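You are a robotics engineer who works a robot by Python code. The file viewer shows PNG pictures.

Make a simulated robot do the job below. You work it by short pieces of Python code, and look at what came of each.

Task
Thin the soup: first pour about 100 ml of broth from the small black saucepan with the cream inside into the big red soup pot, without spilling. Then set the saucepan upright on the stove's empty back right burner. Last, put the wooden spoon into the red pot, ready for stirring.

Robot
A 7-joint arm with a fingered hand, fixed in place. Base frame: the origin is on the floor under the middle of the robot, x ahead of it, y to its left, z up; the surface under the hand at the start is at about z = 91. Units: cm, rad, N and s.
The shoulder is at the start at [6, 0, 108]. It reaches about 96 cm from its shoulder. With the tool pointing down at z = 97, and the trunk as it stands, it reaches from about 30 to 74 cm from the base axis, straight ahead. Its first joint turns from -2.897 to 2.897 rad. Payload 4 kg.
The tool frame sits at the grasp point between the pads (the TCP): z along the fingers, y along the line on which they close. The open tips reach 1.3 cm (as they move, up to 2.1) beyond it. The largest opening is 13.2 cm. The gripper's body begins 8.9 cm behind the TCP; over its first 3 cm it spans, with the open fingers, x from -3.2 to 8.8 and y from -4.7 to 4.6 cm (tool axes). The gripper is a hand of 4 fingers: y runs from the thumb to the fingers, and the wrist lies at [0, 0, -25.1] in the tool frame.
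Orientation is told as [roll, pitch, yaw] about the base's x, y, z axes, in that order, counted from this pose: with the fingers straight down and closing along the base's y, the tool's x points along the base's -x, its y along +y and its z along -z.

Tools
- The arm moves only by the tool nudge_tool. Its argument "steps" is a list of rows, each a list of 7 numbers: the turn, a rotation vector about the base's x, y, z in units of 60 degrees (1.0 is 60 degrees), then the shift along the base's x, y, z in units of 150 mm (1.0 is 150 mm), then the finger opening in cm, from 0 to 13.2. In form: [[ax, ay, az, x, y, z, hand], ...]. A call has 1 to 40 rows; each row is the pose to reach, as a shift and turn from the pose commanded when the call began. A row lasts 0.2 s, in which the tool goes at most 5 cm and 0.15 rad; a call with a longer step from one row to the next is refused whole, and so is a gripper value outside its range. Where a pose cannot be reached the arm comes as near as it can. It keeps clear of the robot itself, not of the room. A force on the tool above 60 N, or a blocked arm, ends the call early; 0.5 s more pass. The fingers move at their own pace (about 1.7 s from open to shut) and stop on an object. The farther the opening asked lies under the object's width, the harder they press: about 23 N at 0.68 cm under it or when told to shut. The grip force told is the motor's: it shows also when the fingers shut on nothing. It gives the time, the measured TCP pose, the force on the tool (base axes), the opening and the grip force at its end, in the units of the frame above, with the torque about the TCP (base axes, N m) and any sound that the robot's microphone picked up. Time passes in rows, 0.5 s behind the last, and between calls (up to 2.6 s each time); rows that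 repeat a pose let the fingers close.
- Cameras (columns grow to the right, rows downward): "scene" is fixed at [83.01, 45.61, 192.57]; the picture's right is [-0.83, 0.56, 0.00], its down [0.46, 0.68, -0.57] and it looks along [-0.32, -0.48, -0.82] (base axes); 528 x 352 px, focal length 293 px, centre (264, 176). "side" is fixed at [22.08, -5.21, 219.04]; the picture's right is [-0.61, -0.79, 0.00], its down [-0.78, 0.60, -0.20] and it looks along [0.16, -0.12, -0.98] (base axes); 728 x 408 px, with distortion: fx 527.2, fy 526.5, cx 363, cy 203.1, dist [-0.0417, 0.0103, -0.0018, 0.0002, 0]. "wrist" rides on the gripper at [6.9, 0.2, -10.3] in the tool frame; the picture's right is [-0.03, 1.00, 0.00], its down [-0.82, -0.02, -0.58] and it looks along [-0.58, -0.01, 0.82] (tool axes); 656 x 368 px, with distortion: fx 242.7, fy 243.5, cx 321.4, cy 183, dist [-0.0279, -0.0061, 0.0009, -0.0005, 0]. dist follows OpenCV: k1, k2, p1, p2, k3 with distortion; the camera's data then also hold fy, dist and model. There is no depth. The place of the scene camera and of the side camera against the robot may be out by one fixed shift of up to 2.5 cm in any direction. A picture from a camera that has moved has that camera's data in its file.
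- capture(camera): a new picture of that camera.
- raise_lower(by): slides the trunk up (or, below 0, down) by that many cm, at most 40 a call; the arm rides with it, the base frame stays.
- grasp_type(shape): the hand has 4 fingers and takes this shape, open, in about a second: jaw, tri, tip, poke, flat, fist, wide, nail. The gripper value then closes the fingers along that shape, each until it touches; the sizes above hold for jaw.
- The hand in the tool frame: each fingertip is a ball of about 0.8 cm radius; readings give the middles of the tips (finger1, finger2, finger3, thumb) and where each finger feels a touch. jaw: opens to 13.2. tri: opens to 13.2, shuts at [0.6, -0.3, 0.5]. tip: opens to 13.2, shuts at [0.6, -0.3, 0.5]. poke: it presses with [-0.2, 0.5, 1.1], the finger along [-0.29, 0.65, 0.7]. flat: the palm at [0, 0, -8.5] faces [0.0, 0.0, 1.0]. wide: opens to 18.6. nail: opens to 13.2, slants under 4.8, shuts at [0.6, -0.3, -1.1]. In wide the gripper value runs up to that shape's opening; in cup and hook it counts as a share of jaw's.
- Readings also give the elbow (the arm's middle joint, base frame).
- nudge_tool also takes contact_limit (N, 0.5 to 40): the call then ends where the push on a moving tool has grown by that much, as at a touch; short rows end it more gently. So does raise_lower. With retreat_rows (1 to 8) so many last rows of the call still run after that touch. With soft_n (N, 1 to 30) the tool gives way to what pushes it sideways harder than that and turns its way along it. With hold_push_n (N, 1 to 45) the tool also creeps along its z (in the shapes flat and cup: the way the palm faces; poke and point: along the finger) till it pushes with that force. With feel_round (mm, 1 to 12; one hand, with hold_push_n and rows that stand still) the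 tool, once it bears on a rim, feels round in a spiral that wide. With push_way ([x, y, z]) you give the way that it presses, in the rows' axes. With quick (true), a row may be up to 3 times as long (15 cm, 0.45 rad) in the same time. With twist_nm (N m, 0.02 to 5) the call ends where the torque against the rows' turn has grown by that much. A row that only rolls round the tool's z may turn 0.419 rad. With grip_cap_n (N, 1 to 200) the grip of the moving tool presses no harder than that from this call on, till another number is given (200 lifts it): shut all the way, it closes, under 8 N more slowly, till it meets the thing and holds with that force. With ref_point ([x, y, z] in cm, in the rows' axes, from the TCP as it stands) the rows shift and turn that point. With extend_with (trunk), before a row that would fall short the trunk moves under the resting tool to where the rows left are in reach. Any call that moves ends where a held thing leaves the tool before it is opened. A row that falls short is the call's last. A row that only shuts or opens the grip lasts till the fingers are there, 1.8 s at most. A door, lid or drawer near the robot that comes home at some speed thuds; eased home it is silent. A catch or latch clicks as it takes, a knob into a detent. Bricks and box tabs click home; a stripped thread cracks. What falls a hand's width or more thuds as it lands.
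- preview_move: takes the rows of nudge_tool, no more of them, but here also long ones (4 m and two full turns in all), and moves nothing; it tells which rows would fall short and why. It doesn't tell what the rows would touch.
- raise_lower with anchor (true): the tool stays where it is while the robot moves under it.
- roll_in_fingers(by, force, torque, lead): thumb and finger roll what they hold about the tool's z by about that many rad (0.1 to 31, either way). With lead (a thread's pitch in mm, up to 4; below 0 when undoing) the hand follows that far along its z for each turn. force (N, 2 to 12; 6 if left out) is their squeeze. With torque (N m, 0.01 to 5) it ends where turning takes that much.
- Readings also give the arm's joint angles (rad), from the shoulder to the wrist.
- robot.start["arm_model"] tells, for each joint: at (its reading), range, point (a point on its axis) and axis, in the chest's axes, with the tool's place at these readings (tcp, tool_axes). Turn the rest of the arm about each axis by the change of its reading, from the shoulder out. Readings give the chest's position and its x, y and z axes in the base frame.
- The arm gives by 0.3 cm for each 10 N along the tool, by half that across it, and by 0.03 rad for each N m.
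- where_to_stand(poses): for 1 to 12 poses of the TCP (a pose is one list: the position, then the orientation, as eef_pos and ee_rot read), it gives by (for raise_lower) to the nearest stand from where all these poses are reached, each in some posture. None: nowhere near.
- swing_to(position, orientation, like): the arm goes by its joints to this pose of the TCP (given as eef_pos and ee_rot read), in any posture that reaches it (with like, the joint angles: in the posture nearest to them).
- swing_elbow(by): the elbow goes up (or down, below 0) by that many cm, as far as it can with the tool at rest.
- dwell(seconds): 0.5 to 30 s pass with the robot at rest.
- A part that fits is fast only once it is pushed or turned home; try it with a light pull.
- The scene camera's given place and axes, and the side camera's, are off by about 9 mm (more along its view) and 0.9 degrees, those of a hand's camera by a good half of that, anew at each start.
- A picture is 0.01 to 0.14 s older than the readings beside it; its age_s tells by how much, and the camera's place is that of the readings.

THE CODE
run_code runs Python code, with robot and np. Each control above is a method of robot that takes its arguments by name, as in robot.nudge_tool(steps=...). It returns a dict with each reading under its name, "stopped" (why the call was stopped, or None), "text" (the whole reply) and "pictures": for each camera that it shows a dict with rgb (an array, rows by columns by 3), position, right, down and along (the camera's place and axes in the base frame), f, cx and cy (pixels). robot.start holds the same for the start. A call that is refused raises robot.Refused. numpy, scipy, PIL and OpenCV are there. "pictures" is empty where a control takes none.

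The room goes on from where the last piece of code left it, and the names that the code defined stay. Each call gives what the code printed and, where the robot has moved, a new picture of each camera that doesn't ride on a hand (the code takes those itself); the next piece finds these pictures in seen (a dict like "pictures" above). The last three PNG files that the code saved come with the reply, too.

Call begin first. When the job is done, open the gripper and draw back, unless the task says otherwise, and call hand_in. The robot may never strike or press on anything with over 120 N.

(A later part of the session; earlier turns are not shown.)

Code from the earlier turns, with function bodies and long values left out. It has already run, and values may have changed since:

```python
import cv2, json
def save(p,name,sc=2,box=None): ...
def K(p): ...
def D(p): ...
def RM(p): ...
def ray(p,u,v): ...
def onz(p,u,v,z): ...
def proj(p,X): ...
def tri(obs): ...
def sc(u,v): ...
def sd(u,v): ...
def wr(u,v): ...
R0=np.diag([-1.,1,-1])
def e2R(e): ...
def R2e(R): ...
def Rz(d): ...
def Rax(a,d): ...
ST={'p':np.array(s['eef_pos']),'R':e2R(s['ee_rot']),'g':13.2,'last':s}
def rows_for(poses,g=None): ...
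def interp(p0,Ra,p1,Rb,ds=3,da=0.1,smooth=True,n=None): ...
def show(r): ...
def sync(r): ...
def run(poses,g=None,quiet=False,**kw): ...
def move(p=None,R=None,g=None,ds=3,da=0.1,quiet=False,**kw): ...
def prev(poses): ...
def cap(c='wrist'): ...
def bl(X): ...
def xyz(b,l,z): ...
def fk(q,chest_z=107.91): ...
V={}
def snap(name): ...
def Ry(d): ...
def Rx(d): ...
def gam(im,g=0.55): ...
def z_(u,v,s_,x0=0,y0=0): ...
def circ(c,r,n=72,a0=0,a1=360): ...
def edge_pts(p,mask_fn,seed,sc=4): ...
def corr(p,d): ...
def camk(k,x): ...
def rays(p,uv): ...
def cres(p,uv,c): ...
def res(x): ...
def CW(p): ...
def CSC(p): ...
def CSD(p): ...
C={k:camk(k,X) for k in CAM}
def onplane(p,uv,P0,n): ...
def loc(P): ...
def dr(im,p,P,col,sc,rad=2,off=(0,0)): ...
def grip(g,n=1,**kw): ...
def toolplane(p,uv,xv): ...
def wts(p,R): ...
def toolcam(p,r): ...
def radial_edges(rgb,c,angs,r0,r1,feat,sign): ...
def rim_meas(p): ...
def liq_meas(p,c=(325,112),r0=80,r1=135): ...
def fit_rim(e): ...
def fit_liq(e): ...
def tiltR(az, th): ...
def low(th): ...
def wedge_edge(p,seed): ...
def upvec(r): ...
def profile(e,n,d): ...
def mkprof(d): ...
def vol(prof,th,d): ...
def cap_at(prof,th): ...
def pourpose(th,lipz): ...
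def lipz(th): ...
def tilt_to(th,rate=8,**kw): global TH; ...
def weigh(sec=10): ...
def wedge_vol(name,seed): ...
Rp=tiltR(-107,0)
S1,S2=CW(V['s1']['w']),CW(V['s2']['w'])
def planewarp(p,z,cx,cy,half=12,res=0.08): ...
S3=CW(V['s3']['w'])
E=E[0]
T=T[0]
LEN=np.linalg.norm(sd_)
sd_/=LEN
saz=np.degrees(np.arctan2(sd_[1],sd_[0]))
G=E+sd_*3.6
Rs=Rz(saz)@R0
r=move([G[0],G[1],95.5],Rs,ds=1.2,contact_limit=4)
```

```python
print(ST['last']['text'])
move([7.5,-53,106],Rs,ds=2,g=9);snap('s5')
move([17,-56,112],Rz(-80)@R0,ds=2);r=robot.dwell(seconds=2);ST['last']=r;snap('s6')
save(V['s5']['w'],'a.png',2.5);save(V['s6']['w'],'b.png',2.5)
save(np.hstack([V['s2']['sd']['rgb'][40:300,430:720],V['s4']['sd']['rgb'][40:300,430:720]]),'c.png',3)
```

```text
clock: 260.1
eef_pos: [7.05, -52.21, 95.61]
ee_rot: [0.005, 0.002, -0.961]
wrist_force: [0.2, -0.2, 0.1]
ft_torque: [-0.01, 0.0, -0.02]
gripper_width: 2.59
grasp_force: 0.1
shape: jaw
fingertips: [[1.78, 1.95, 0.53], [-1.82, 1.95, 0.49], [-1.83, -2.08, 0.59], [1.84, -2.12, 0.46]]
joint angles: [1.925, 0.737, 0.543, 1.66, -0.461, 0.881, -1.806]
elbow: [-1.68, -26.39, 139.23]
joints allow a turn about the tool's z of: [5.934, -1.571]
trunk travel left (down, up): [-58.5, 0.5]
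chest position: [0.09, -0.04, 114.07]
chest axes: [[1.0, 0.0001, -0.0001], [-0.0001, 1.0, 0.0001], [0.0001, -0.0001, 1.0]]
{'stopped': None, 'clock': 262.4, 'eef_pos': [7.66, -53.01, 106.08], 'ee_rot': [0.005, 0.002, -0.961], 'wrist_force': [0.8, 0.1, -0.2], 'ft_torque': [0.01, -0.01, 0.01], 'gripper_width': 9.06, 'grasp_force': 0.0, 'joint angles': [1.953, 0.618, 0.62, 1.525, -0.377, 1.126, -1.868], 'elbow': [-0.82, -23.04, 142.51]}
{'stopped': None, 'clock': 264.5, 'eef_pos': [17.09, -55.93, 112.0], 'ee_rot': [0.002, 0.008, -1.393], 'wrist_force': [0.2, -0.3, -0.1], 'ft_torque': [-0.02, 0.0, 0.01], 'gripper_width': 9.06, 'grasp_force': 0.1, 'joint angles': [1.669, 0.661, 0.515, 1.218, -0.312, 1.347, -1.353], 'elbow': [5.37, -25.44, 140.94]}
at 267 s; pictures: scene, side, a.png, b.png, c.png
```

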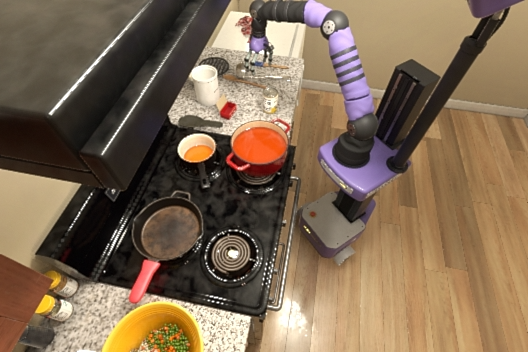

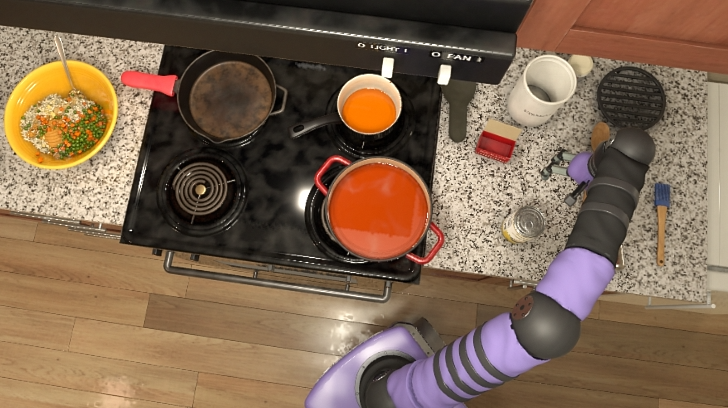

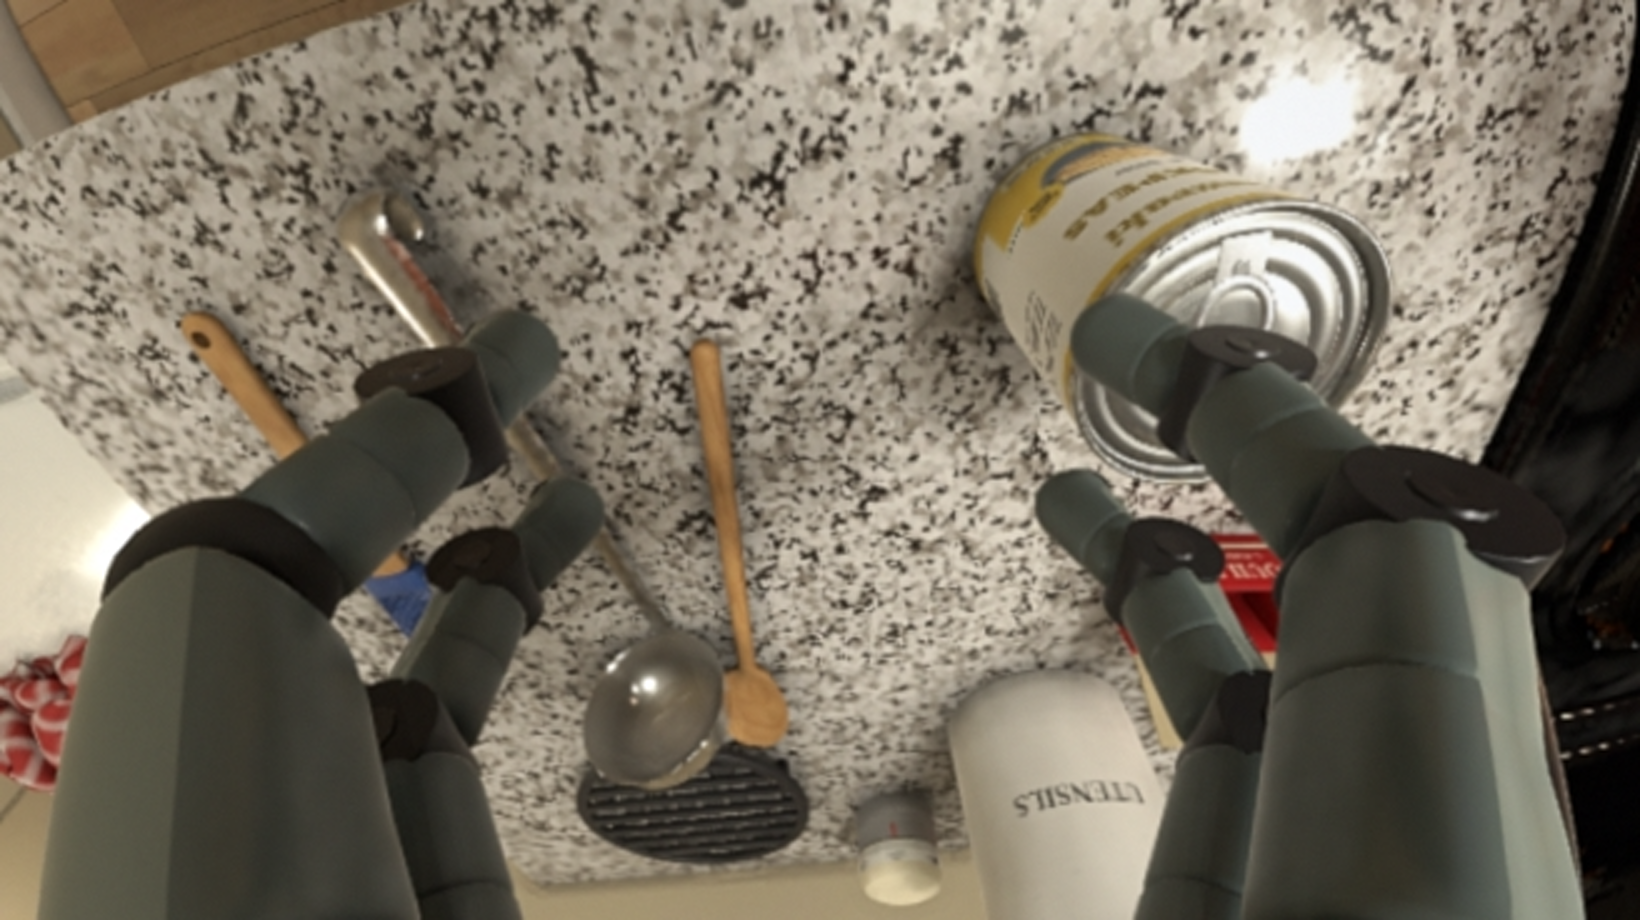

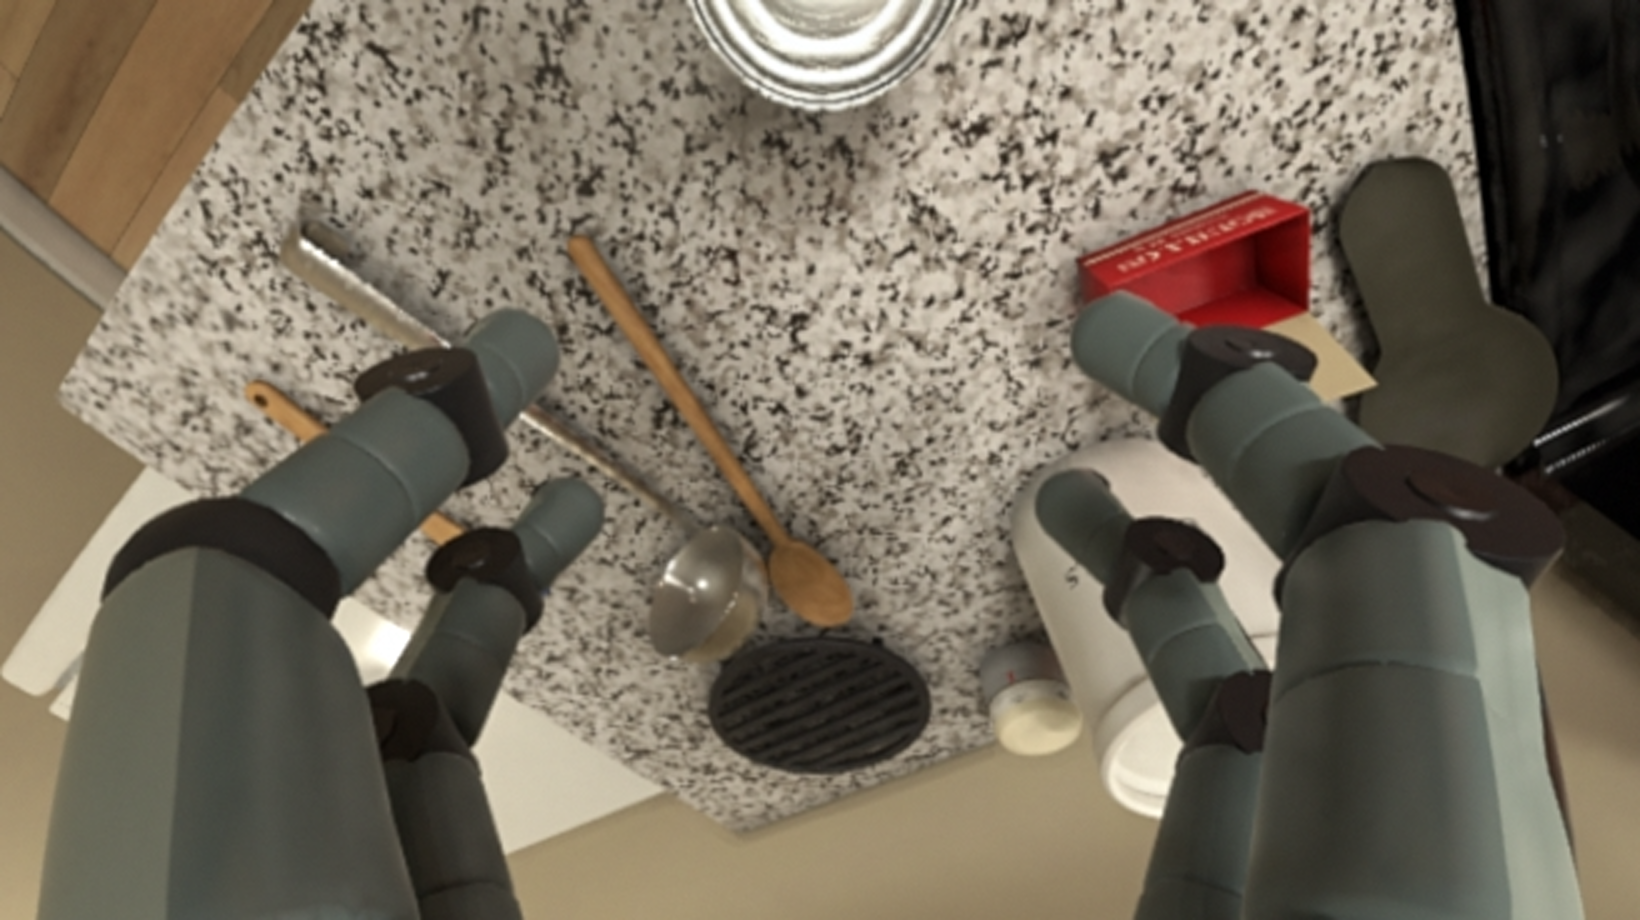

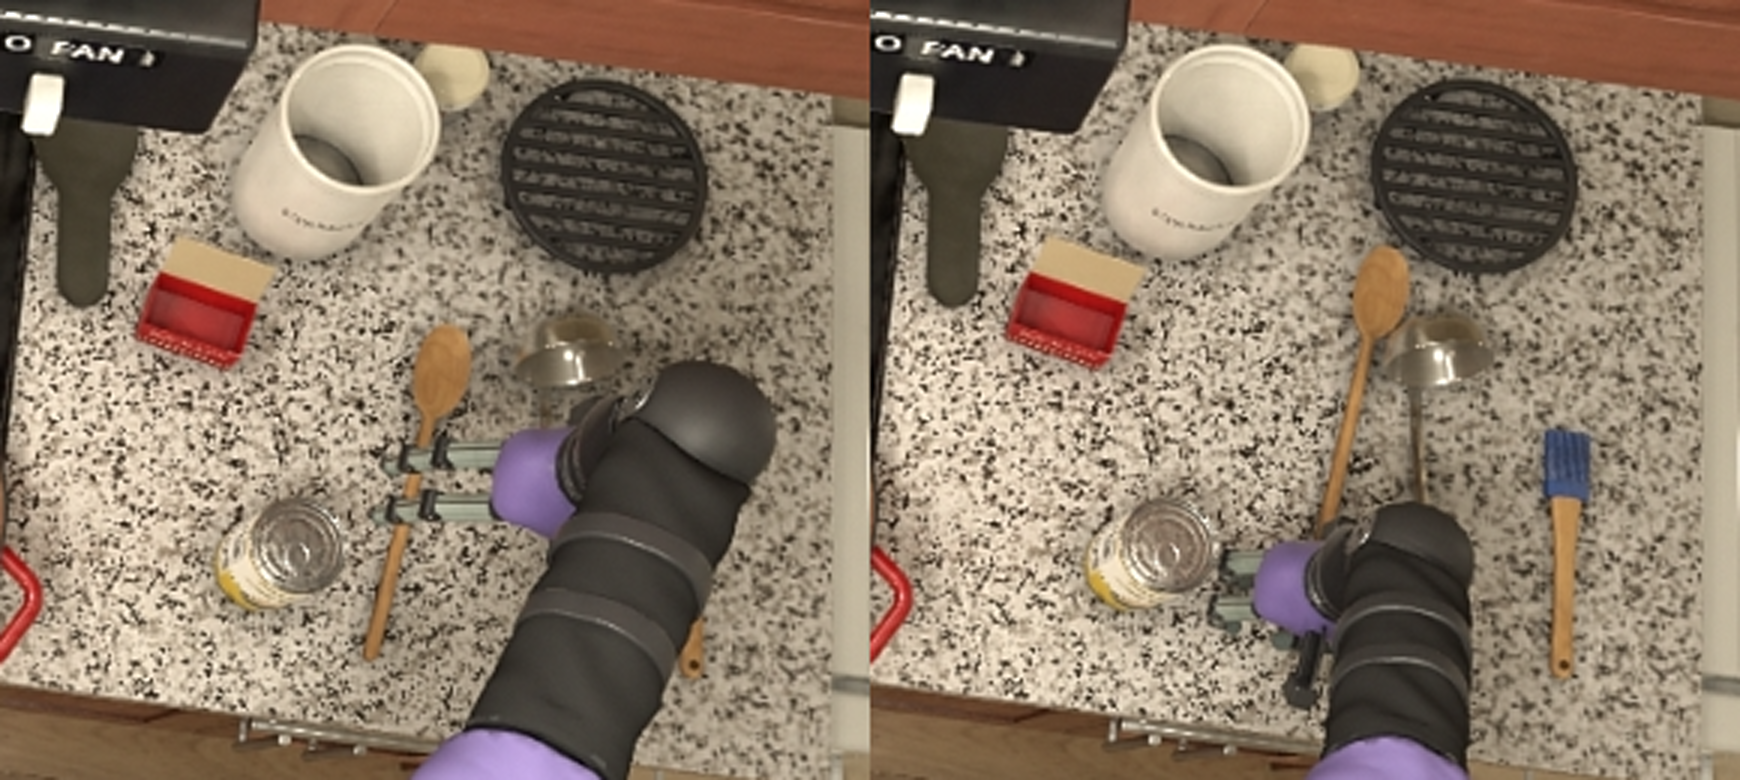

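```python
S5,S6=CW(V['s5']['w']),CW(V['s6']['w'])
E=tri([(S5,*z_(705,340,2.5)),(S6,*z_(575,238,2.5))]);T=tri([(S5,*z_(761,747,2.5)),(S6,*z_(843,623,2.5))]);print(E,T)
E=E[0];T=T[0];sd_=T-E;sd_[2]=0;LEN=np.linalg.norm(sd_);sd_/=LEN;saz=np.degrees(np.arctan2(sd_[1],sd_[0]));print(LEN,saz);sn=np.array([-sd_[1],sd_[0],0])
def sl(P): return np.array([(P-E)@sd_,(P-E)@sn,P[2]]).round(1)
for a,b in(((360,215),(292,245)),((668,630),(700,528)),((592,735),(655,625))):
    q=tri([(S5,*z_(*a,2.5)),(S6,*z_(*b,2.5))]);print('ladle',sl(q[0]),q[1])
G=E+sd_*3.6;Rs=Rz(saz)@R0
move([G[0],G[1],103],Rs,g=2.6,ds=2,quiet=True)
r=move([G[0],G[1],95],Rs,ds=1.2,contact_limit=3)
snap('s7');save(V['s7']['w'],'a.png',2.5)
```

```text
(array([  6.43, -59.03,  91.53]), [0.02, 0.02]) (array([ 24.12, -83.56,  92.16]), [0.08, 0.08])
30.243296777963877 -54.202449221376305
ladle [ -6.1 -11.3  93.1] [0.04, 0.04]
ladle [18.3 -4.6 91.5] [0.07, 0.07]
ladle [19.8 -8.  97.2] [0.16, 0.16]
{'stopped': None, 'clock': 272.8, 'eef_pos': [8.65, -61.67, 95.13], 'ee_rot': [0.003, 0.007, -0.944], 'wrist_force': [0.7, -0.5, 0.9], 'ft_torque': [0.03, 0.02, -0.07], 'gripper_width': 2.5, 'grasp_force': 0.1, 'joint angles': [1.798, 0.974, 0.524, 1.185, -0.482, 1.107, -1.878], 'elbow': [0.53, -31.84, 131.87]}
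at 273 s; pictures: scene, side, a.png
```

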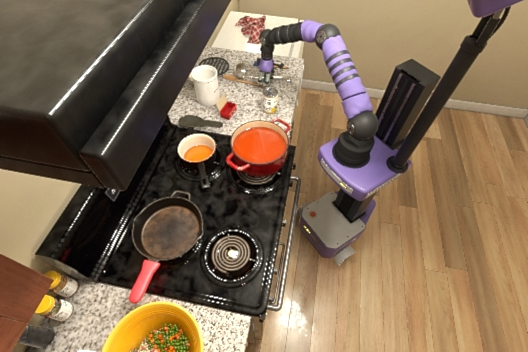

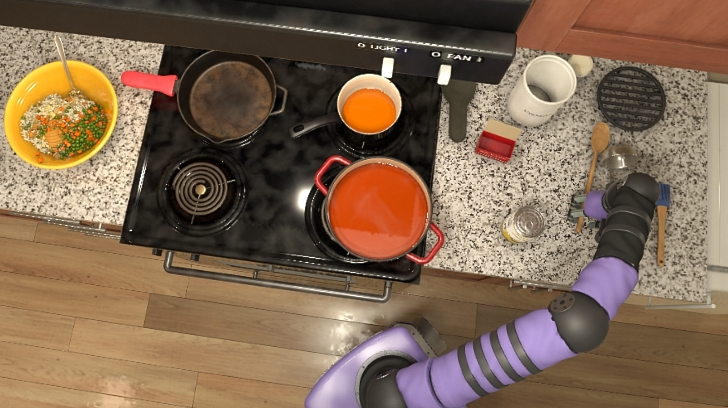

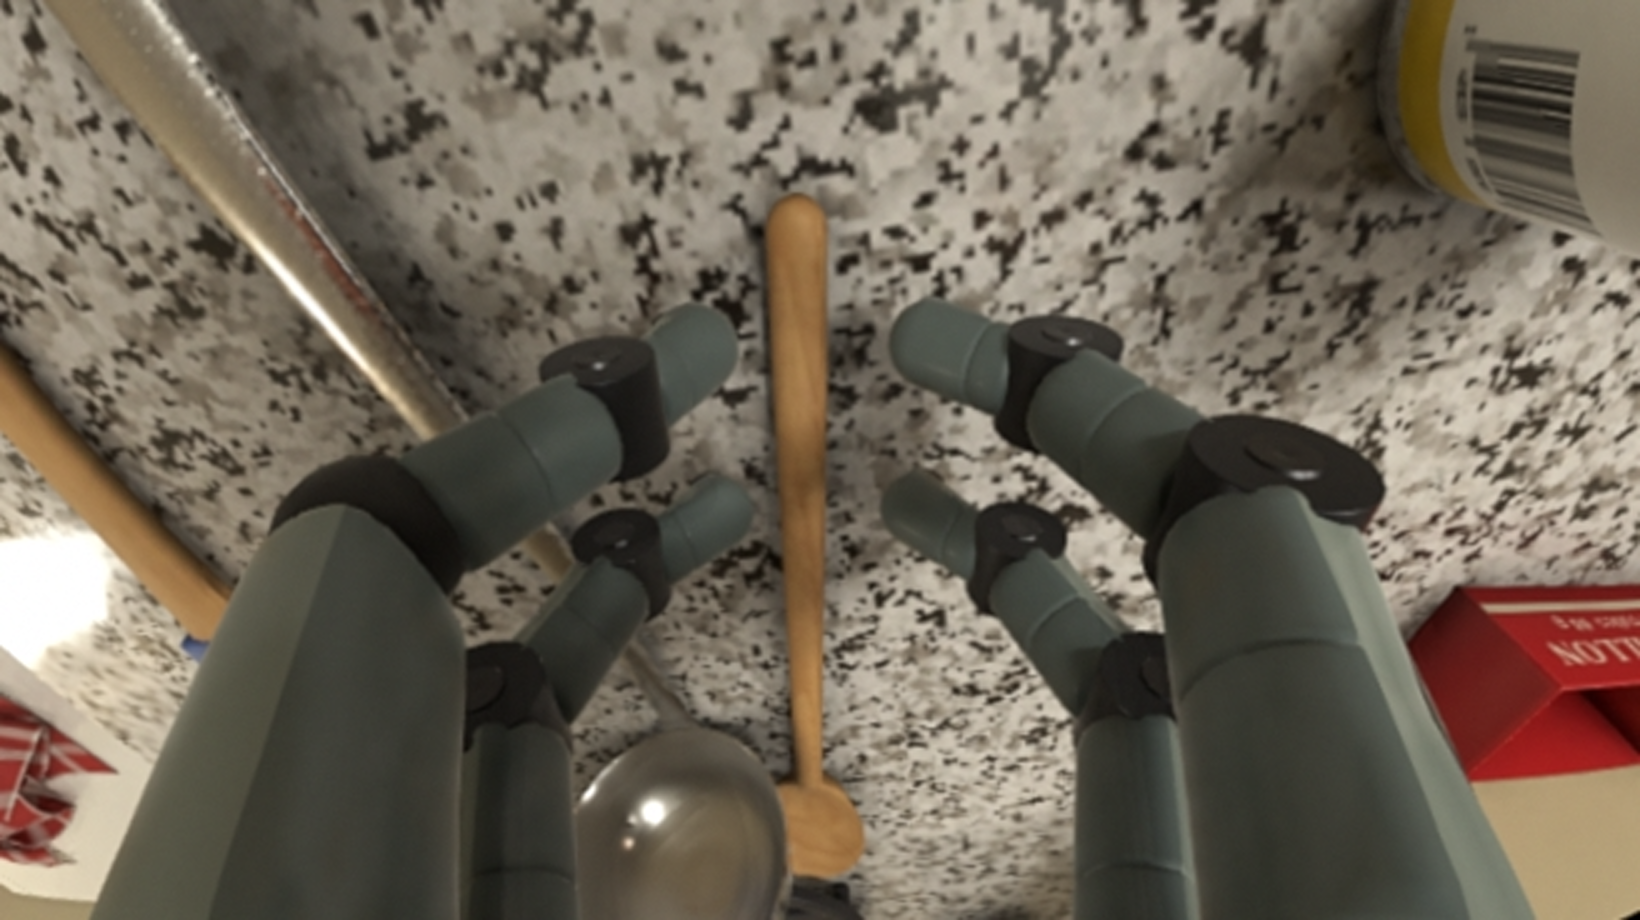

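```python
S7=CW(V['s7']['w'])
a=onz(S7,*z_(797,260,2.5),91.85);b=onz(S7,*z_(808,740,2.5),91.9);pm=np.array(ST['last']['eef_pos'])
d=(b-a);d[2]=0;d/=np.linalg.norm(d);off=np.cross(d,a-pm)[2];print(a,b,off,np.degrees(np.arctan2(d[1],d[0])),(onz(S7,*z_(797,194,2.5),91.85)-pm)@d)
tgt=ST['p']+sn*off
move([tgt[0],tgt[1],93.4],Rs,ds=0.6,quiet=True)
r=run(interp(ST['p'],Rs,np.r_[tgt[:2],92.2],Rs,smooth=False,n=10),contact_limit=2.5)
r=robot.dwell(seconds=1);print(r['text']);ST['last']=r
snap('s8');save(V['s8']['w'],'a.png',2)
```

```text
[  7.108 -60.069  91.85 ] [ 17.412 -74.62   91.9  ] -0.3334735645475918 -54.69724220458148 -3.4952695426291887
!! clock: 276.9
eef_pos: [8.35, -62.04, 92.44]
ee_rot: [0.003, 0.005, -0.944]
wrist_force: [-0.6, 0.1, 1.7]
ft_torque: [0.01, -0.02, -0.01]
gripper_width: 2.53
grasp_force: 0.2
shape: jaw
fingertips: [[1.77, 2.12, 0.52], [-1.77, 2.08, 0.49], [-1.87, -2.11, 0.48], [1.84, -2.09, 0.52]]
touch: [-, -, [-2.0, -2.13, 1.49], -]
joint angles: [1.805, 1.021, 0.536, 1.178, -0.518, 1.079, -1.866]
elbow: [0.24, -32.84, 130.74]
joints allow a turn about the tool's z of: [5.585, -1.396]
trunk travel left (down, up): [-58.4, 0.6]
chest position: [-0.05, 0.11, 113.98]
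chest axes: [[1.0, 0.0001, 0.0], [-0.0001, 1.0, 0.0], [0.0, 0.0, 1.0]]
stopped in row 10: the force on the tool changed by as much as was asked; the commanded pose now lies on the row's line, as far along as the tool got
clock: 277.9
eef_pos: [8.36, -62.04, 92.44]
ee_rot: [0.003, 0.005, -0.944]
wrist_force: [0.0, 0.5, 0.9]
mean force: [-0.54, 0.11, 1.04]
ft_torque: [-0.01, -0.01, 0.04]
gripper_width: 2.53
grasp_force: 0.0
shape: jaw
fingertips: [[1.77, 2.12, 0.52], [-1.77, 2.08, 0.49], [-1.87, -2.11, 0.48], [1.84, -2.09, 0.52]]
touch: [-, [-2.11, 1.93, 1.45], [-2.2, -1.98, 1.34], -]
joint angles: [1.805, 1.021, 0.536, 1.178, -0.518, 1.079, -1.866]
elbow: [0.24, -32.84, 130.74]
trunk travel left (down, up): [-58.4, 0.6]
chest position: [-0.05, 0.11, 113.98]
chest axes: [[1.0, 0.0001, -0.0001], [-0.0001, 1.0, 0.0], [0.0001, 0.0, 1.0]]
at 278 s; pictures: scene, side, a.png
```

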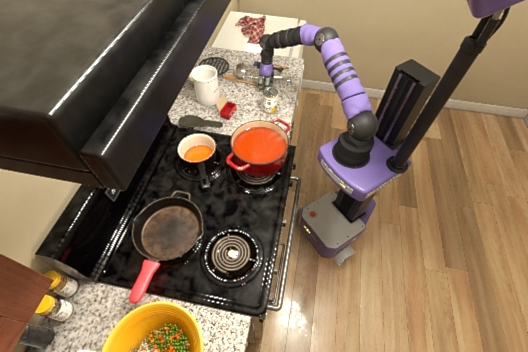

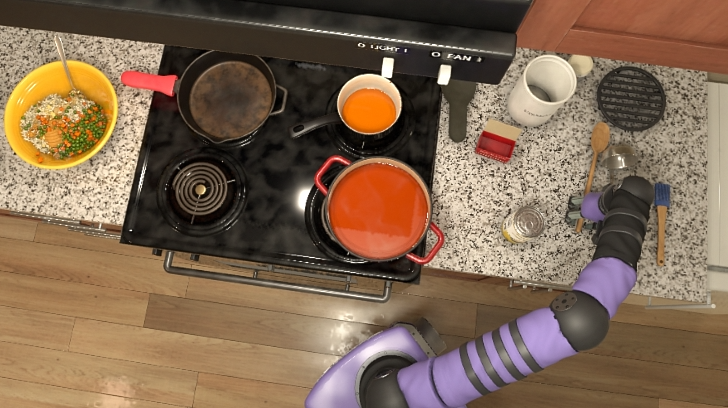

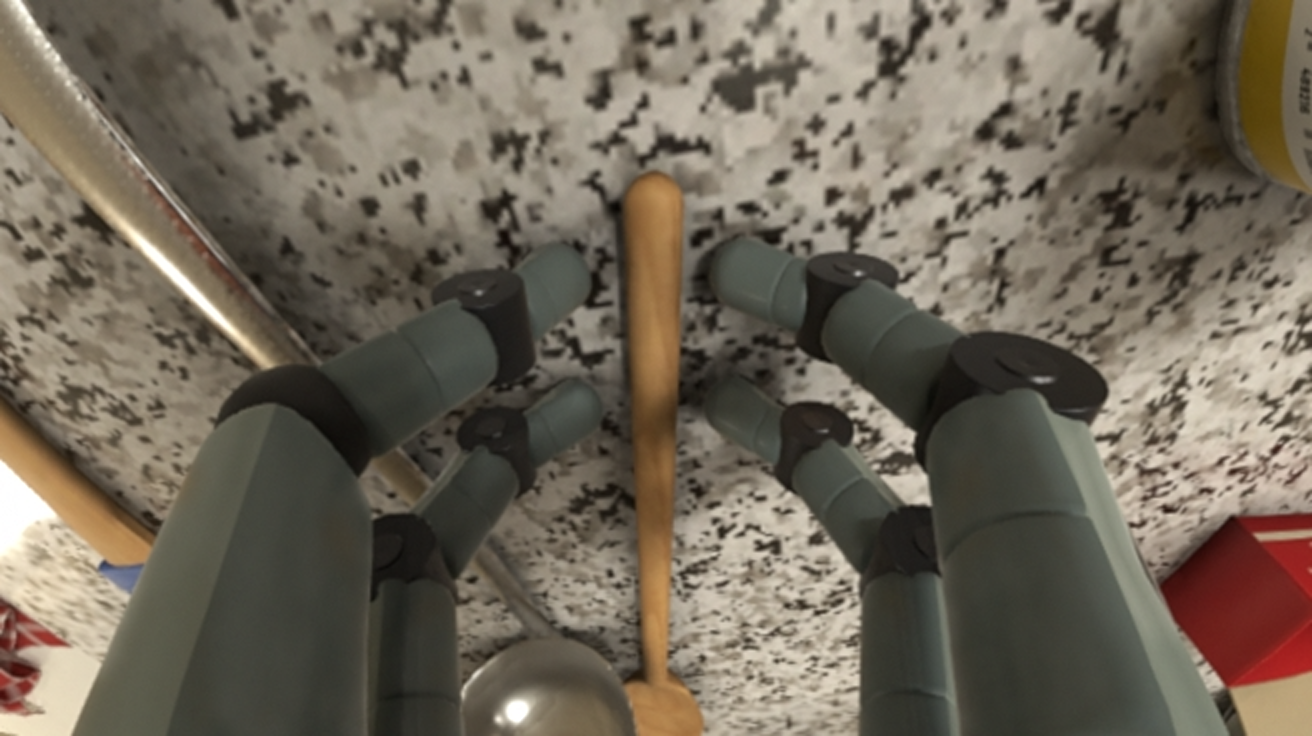

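```python
sync(r)
r=grip(1.6,2);r=grip(0,3,grip_cap_n=14);print(r['text'])
pg=ST['p'].copy()
r=move(pg+[0,0,1.0]+sn*0.3,Rs,ds=0.4);print(r['text'])
snap('s9');save(V['s9']['w'],'a.png',2)
```

```text
clock: 280.1
eef_pos: [8.37, -62.03, 92.47]
ee_rot: [0.003, 0.007, -0.944]
wrist_force: [0.1, -0.5, 1.5]
mean force: [0.43, 0.39, 1.65]
ft_torque: [-0.01, 0.0, 0.01]
gripper_width: 0.77
grasp_force: 14.1
shape: jaw
fingertips: [[1.8, 1.13, 0.39], [-1.78, 1.13, 0.52], [-1.84, -1.07, 0.5], [1.79, -1.0, 0.38]]
touch: [[1.8, 0.66, 0.63], [-1.79, 0.74, 0.83], [-1.78, -0.49, 0.56], [1.84, -0.45, 0.56]]
joint angles: [1.805, 1.021, 0.538, 1.176, -0.518, 1.08, -1.866]
elbow: [0.24, -32.84, 130.74]
joints allow a turn about the tool's z of: [5.585, -1.396]
trunk travel left (down, up): [-58.4, 0.6]
chest position: [-0.04, 0.11, 113.98]
chest axes: [[1.0, 0.0001, -0.0001], [-0.0001, 1.0, 0.0], [0.0001, 0.0, 1.0]]
!! clock: 281.7
eef_pos: [8.67, -61.88, 93.42]
ee_rot: [0.003, 0.005, -0.944]
wrist_force: [0.0, 0.4, 0.7]
ft_torque: [-0.04, -0.03, -0.02]
gripper_width: 0.02
grasp_force: 6.4
shape: jaw
fingertips: [[1.85, 0.82, 0.46], [-1.84, 0.71, 0.56], [-1.82, -0.69, 0.61], [1.78, -0.57, 0.68]]
joint angles: [1.803, 1.002, 0.539, 1.187, -0.511, 1.087, -1.861]
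elbow: [0.49, -32.31, 131.36]
joints allow a turn about the tool's z of: [5.585, -1.396]
trunk travel left (down, up): [-58.4, 0.6]
chest position: [-0.04, 0.1, 113.98]
chest axes: [[1.0, 0.0001, -0.0001], [-0.0001, 1.0, 0.0001], [0.0001, -0.0001, 1.0]]
stopped in row 4: the held thing left the tool; the commanded pose is now the measured one
clock: 281.7
eef_pos: [8.67, -61.88, 93.42]
ee_rot: [0.003, 0.005, -0.944]
wrist_force: [0.0, 0.4, 0.7]
ft_torque: [-0.04, -0.03, -0.02]
gripper_width: 0.02
grasp_force: 6.4
shape: jaw
fingertips: [[1.85, 0.82, 0.46], [-1.84, 0.71, 0.56], [-1.82, -0.69, 0.61], [1.78, -0.57, 0.68]]
joint angles: [1.803, 1.002, 0.539, 1.187, -0.511, 1.087, -1.861]
elbow: [0.49, -32.31, 131.36]
joints allow a turn about the tool's z of: [5.585, -1.396]
trunk travel left (down, up): [-58.4, 0.6]
chest position: [-0.04, 0.1, 113.98]
chest axes: [[1.0, 0.0001, -0.0001], [-0.0001, 1.0, 0.0001], [0.0001, -0.0001, 1.0]]
stopped in row 4: the held thing left the tool; the commanded pose is now the measured one
at 282 s; pictures: scene, side, a.png
```

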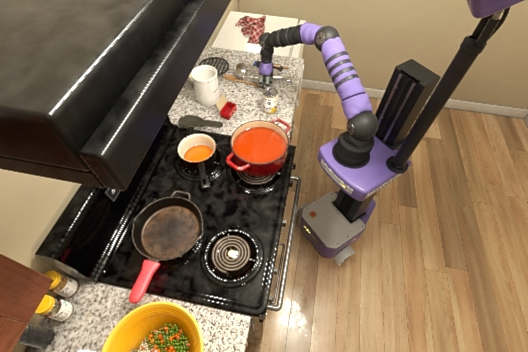

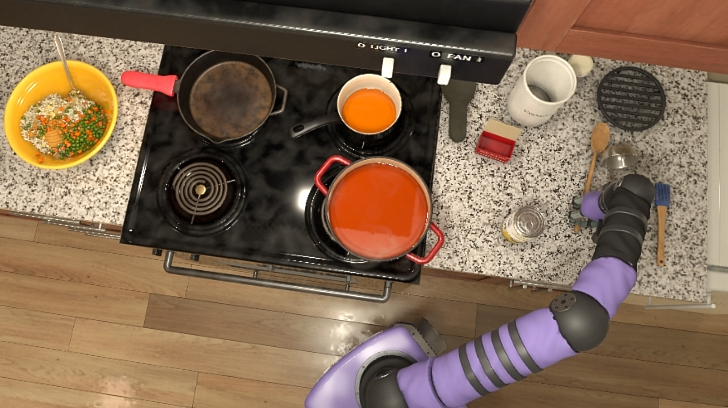

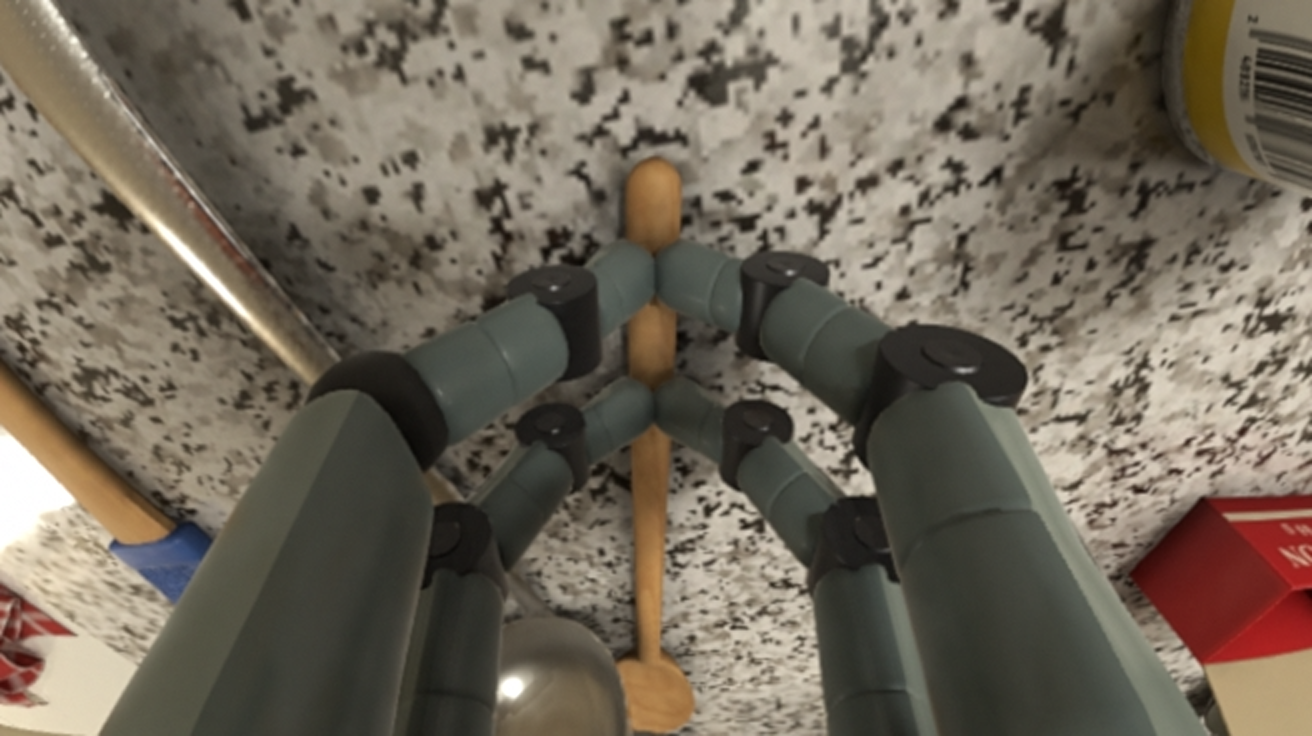

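```python
sync(ST['last'])
r=grip(2.5,1,grip_cap_n=200)
move(ST['p']+[0,0,13],Rs,ds=2)
r=robot.grasp_type(shape='nail');print(r['text']);sync(r);ST['g']=r['gripper_width']
r=grip(2.3,2);print(r['text']);pa=cap();snap('n1')
r=grip(1.0,2);print(r['fingertips'],r['gripper_width']);pb=cap()
save(pa,'a.png',2);save(pb,'b.png',2);save(V['n1']['sc'],'c.png',10,(235,20,310,110))
```

```text
{'stopped': None, 'clock': 284.9, 'eef_pos': [8.72, -61.98, 106.36], 'ee_rot': [0.003, 0.005, -0.944], 'wrist_force': [-0.3, 0.0, 0.3], 'ft_torque': [-0.02, -0.02, 0.0], 'gripper_width': 2.47, 'grasp_force': 0.0, 'joint angles': [1.794, 0.862, 0.571, 1.04, -0.433, 1.351, -1.925], 'elbow': [1.43, -29.97, 135.65]}
clock: 285.8
eef_pos: [8.72, -61.97, 106.31]
ee_rot: [0.003, 0.007, -0.944]
wrist_force: [1.1, -0.3, -0.7]
ft_torque: [0.01, 0.0, -0.01]
gripper_width: 12.65
grasp_force: 0.0
shape: nail
fingertips: [[1.87, 7.28, 0.6], [-1.72, 7.31, 0.59], [-1.75, -7.28, 0.63], [1.81, -7.34, 0.59]]
joint angles: [1.794, 0.864, 0.571, 1.04, -0.435, 1.351, -1.925]
elbow: [1.14, -29.94, 135.39]
trunk travel left (down, up): [-58.4, 0.6]
chest position: [-0.04, 0.1, 113.98]
chest axes: [[1.0, 0.0001, -0.0001], [-0.0001, 1.0, 0.0001], [0.0001, -0.0001, 1.0]]
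clock: 288.4
eef_pos: [8.72, -61.97, 106.31]
ee_rot: [0.003, 0.007, -0.944]
wrist_force: [0.4, -0.7, -0.8]
mean force: [0.06, -0.14, -0.11]
ft_torque: [-0.01, -0.01, -0.03]
gripper_width: 2.27
grasp_force: 0.0
shape: nail
fingertips: [[1.82, 1.79, -1.28], [-1.82, 1.82, -1.04], [-1.77, -1.82, -1.11], [1.84, -2.0, -0.99]]
joint angles: [1.794, 0.864, 0.571, 1.04, -0.435, 1.351, -1.925]
elbow: [1.14, -29.94, 135.39]
joints allow a turn about the tool's z of: [5.411, -1.222]
trunk travel left (down, up): [-58.4, 0.6]
chest position: [-0.04, 0.1, 113.98]
chest axes: [[1.0, 0.0001, -0.0001], [-0.0001, 1.0, 0.0001], [0.0001, -0.0001, 1.0]]
[[1.75, 1.26, -1.11], [-1.77, 1.21, -1.08], [-1.85, -1.21, -1.13], [1.82, -1.27, -1.16]] 0.88
at 290 s; pictures: scene, side, a.png, b.png, c.png
```

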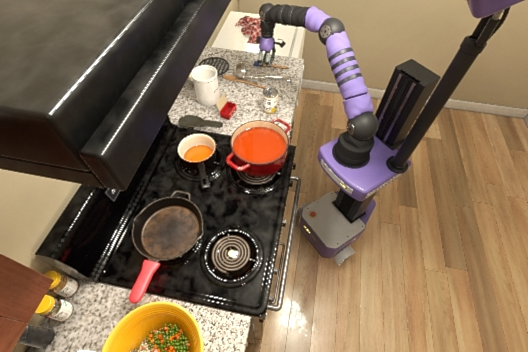

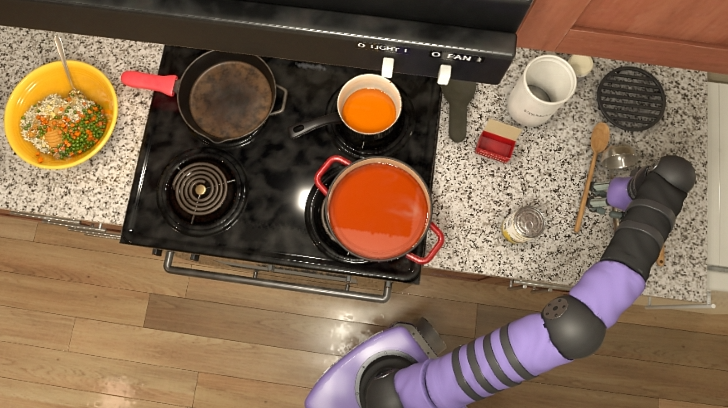

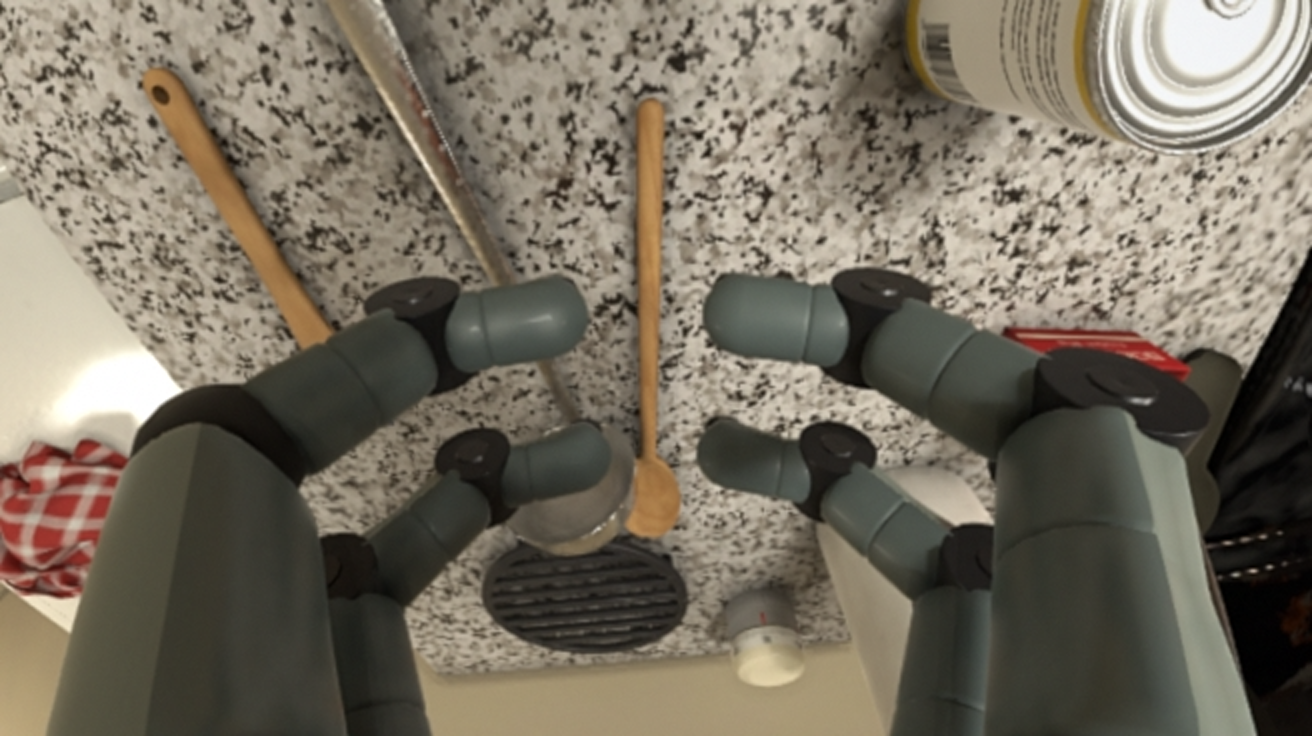

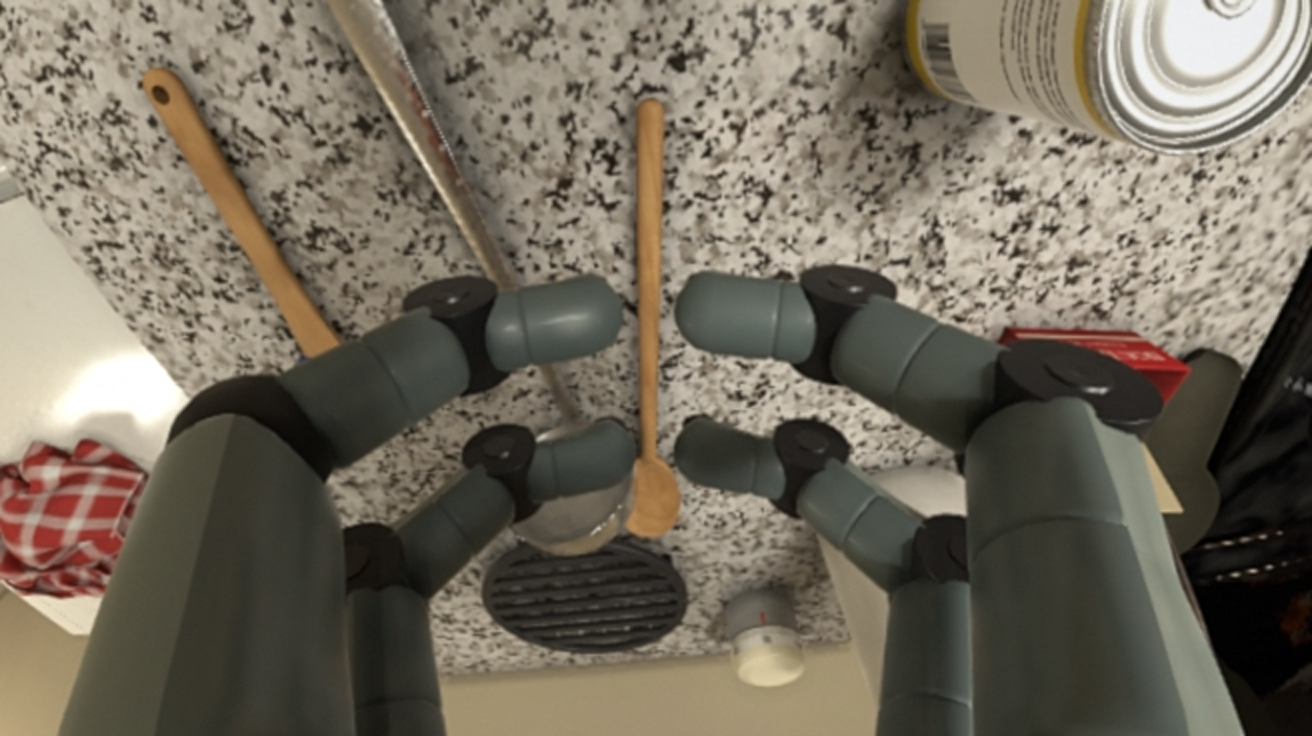

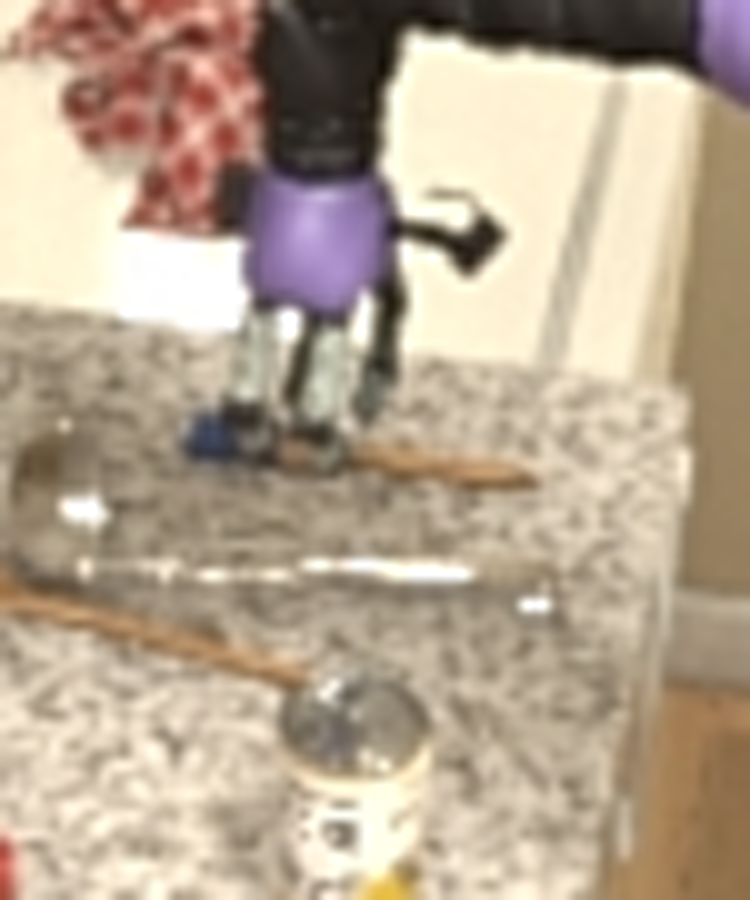

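```python
N1=CW(V['n1']['w'])
a=onz(N1,*z_(650,120,2),91.75);b=onz(N1,*z_(649,440,2),92.0);e_=onz(N1,*z_(650,98,2),91.7)
sd_=b-a;sd_[2]=0;sd_/=np.linalg.norm(sd_);saz=np.degrees(np.arctan2(sd_[1],sd_[0]));sn=np.array([-sd_[1],sd_[0],0]);print(a,b,e_,saz)
G=a+sd_*((e_-a)@sd_+3.9);Rs=Rz(saz)@R0
grip(2.4,1)
r=move([G[0],G[1],92.6],Rs,ds=1.5,contact_limit=3)
snap('n2');save(V['n2']['w'],'a.png',2);print(G)
```

```text
[  7.093 -59.274  91.75 ] [ 18.    -75.109  92.   ] [  6.591 -58.549  91.7  ] -55.439858356469145
{'stopped': None, 'clock': 296.6, 'eef_pos': [8.98, -61.72, 92.71], 'ee_rot': [-0.002, 0.0, -0.967], 'wrist_force': [-0.1, -0.4, 0.0], 'ft_torque': [-0.01, 0.0, -0.01], 'gripper_width': 2.29, 'grasp_force': 0.0, 'joint angles': [1.796, 1.0, 0.524, 1.21, -0.504, 1.058, -1.833], 'elbow': [0.45, -32.46, 131.22]}
[  8.805 -61.76   91.75 ]
at 297 s; pictures: scene, side, a.png
```

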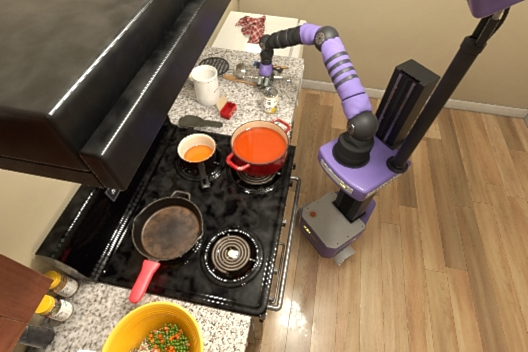

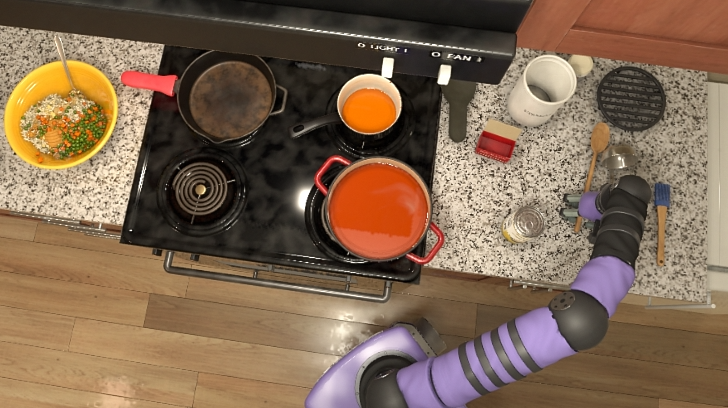

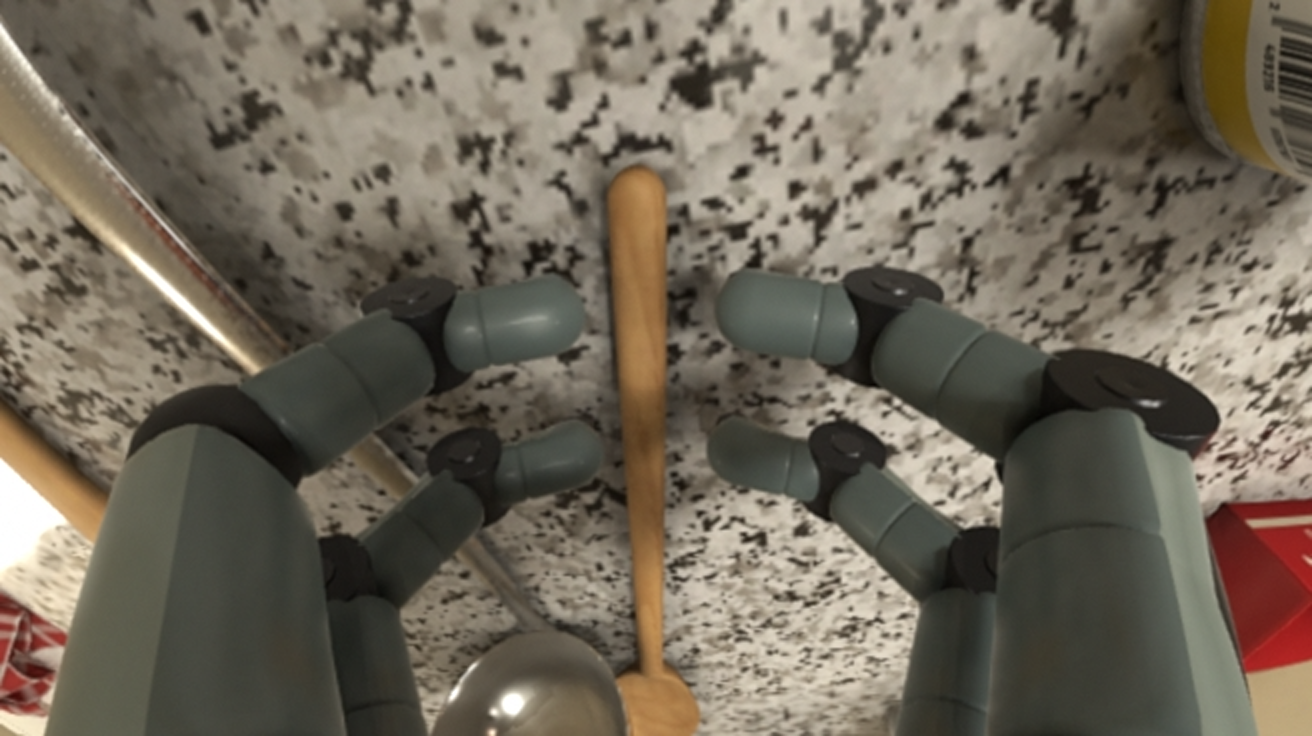

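```python
tgt=ST['p']-sn*0.15
move([tgt[0],tgt[1],91.8],Rs,ds=0.6,quiet=True,contact_limit=3)
r=run(interp(ST['p'],Rs,np.r_[tgt[:2],90.3],Rs,smooth=False,n=12),contact_limit=2.5)
sync(r)
r=robot.nudge_tool(steps=[[0,0,0,0,0,0,2.4]]*4,hold_push_n=3);print(r['eef_pos'],r['wrist_force'],r.get('mean force'),r.get('touch'))
r=robot.nudge_tool(steps=[[0,0,0,0,0,0,0]]*6,hold_push_n=3,grip_cap_n=5);print(r['text']);sync(r);ST['g']=0
snap('n3');save(V['n3']['w'],'a.png',2)
```

```text
!! clock: 300.7
eef_pos: [8.79, -61.92, 90.74]
ee_rot: [-0.004, -0.007, -0.967]
wrist_force: [-0.1, 0.4, 1.2]
ft_torque: [0.01, 0.03, 0.0]
gripper_width: 2.38
grasp_force: 0.0
shape: nail
fingertips: [[1.78, 1.95, -1.08], [-1.73, 2.0, -1.03], [-1.82, -1.97, -1.09], [1.82, -2.04, -1.12]]
touch: [-, [-1.48, 1.72, -0.3], -, [1.73, -2.03, -0.28]]
joint angles: [1.796, 1.025, 0.51, 1.22, -0.513, 1.012, -1.833]
elbow: [0.47, -32.85, 130.2]
joints allow a turn about the tool's z of: [5.585, -1.396]
trunk travel left (down, up): [-58.4, 0.6]
chest position: [-0.05, 0.11, 113.98]
chest axes: [[1.0, 0.0001, 0.0], [-0.0001, 1.0, 0.0], [0.0001, 0.0, 1.0]]
stopped in row 12: the force on the tool changed by as much as was asked; the commanded pose now lies on the row's line, as far along as the tool got
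[8.81, -61.91, 90.73] [0.9, 0.4, 3.1] [-0.21, 0.24, 2.31] [[1.97, 1.66, -0.31], [-1.61, 1.69, -0.35], None, None]
clock: 303.3
eef_pos: [8.61, -61.82, 90.66]
ee_rot: [-0.004, -0.009, -0.967]
wrist_force: [-0.3, -1.1, 2.7]
mean force: [-0.02, 0.28, 2.63]
ft_torque: [-0.04, -0.01, 0.01]
gripper_width: 1.08
grasp_force: 4.5
shape: nail
fingertips: [[1.78, 1.15, -1.22], [-1.78, 1.17, -1.13], [-1.79, -1.18, -1.14], [1.73, -1.33, -1.19]]
touch: [[1.77, 0.6, -1.08], [-1.75, 0.59, -0.99], [-1.82, -0.86, -0.89], [1.83, -0.68, -1.08]]
joint angles: [1.796, 1.025, 0.51, 1.222, -0.513, 1.009, -1.831]
elbow: [0.4, -32.62, 130.22]
joints allow a turn about the tool's z of: [5.585, -1.396]
trunk travel left (down, up): [-58.4, 0.6]
chest position: [-0.05, 0.11, 113.98]
chest axes: [[1.0, 0.0, 0.0], [0.0, 1.0, 0.0], [0.0, 0.0, 1.0]]
at 303 s; pictures: scene, side, a.png
```

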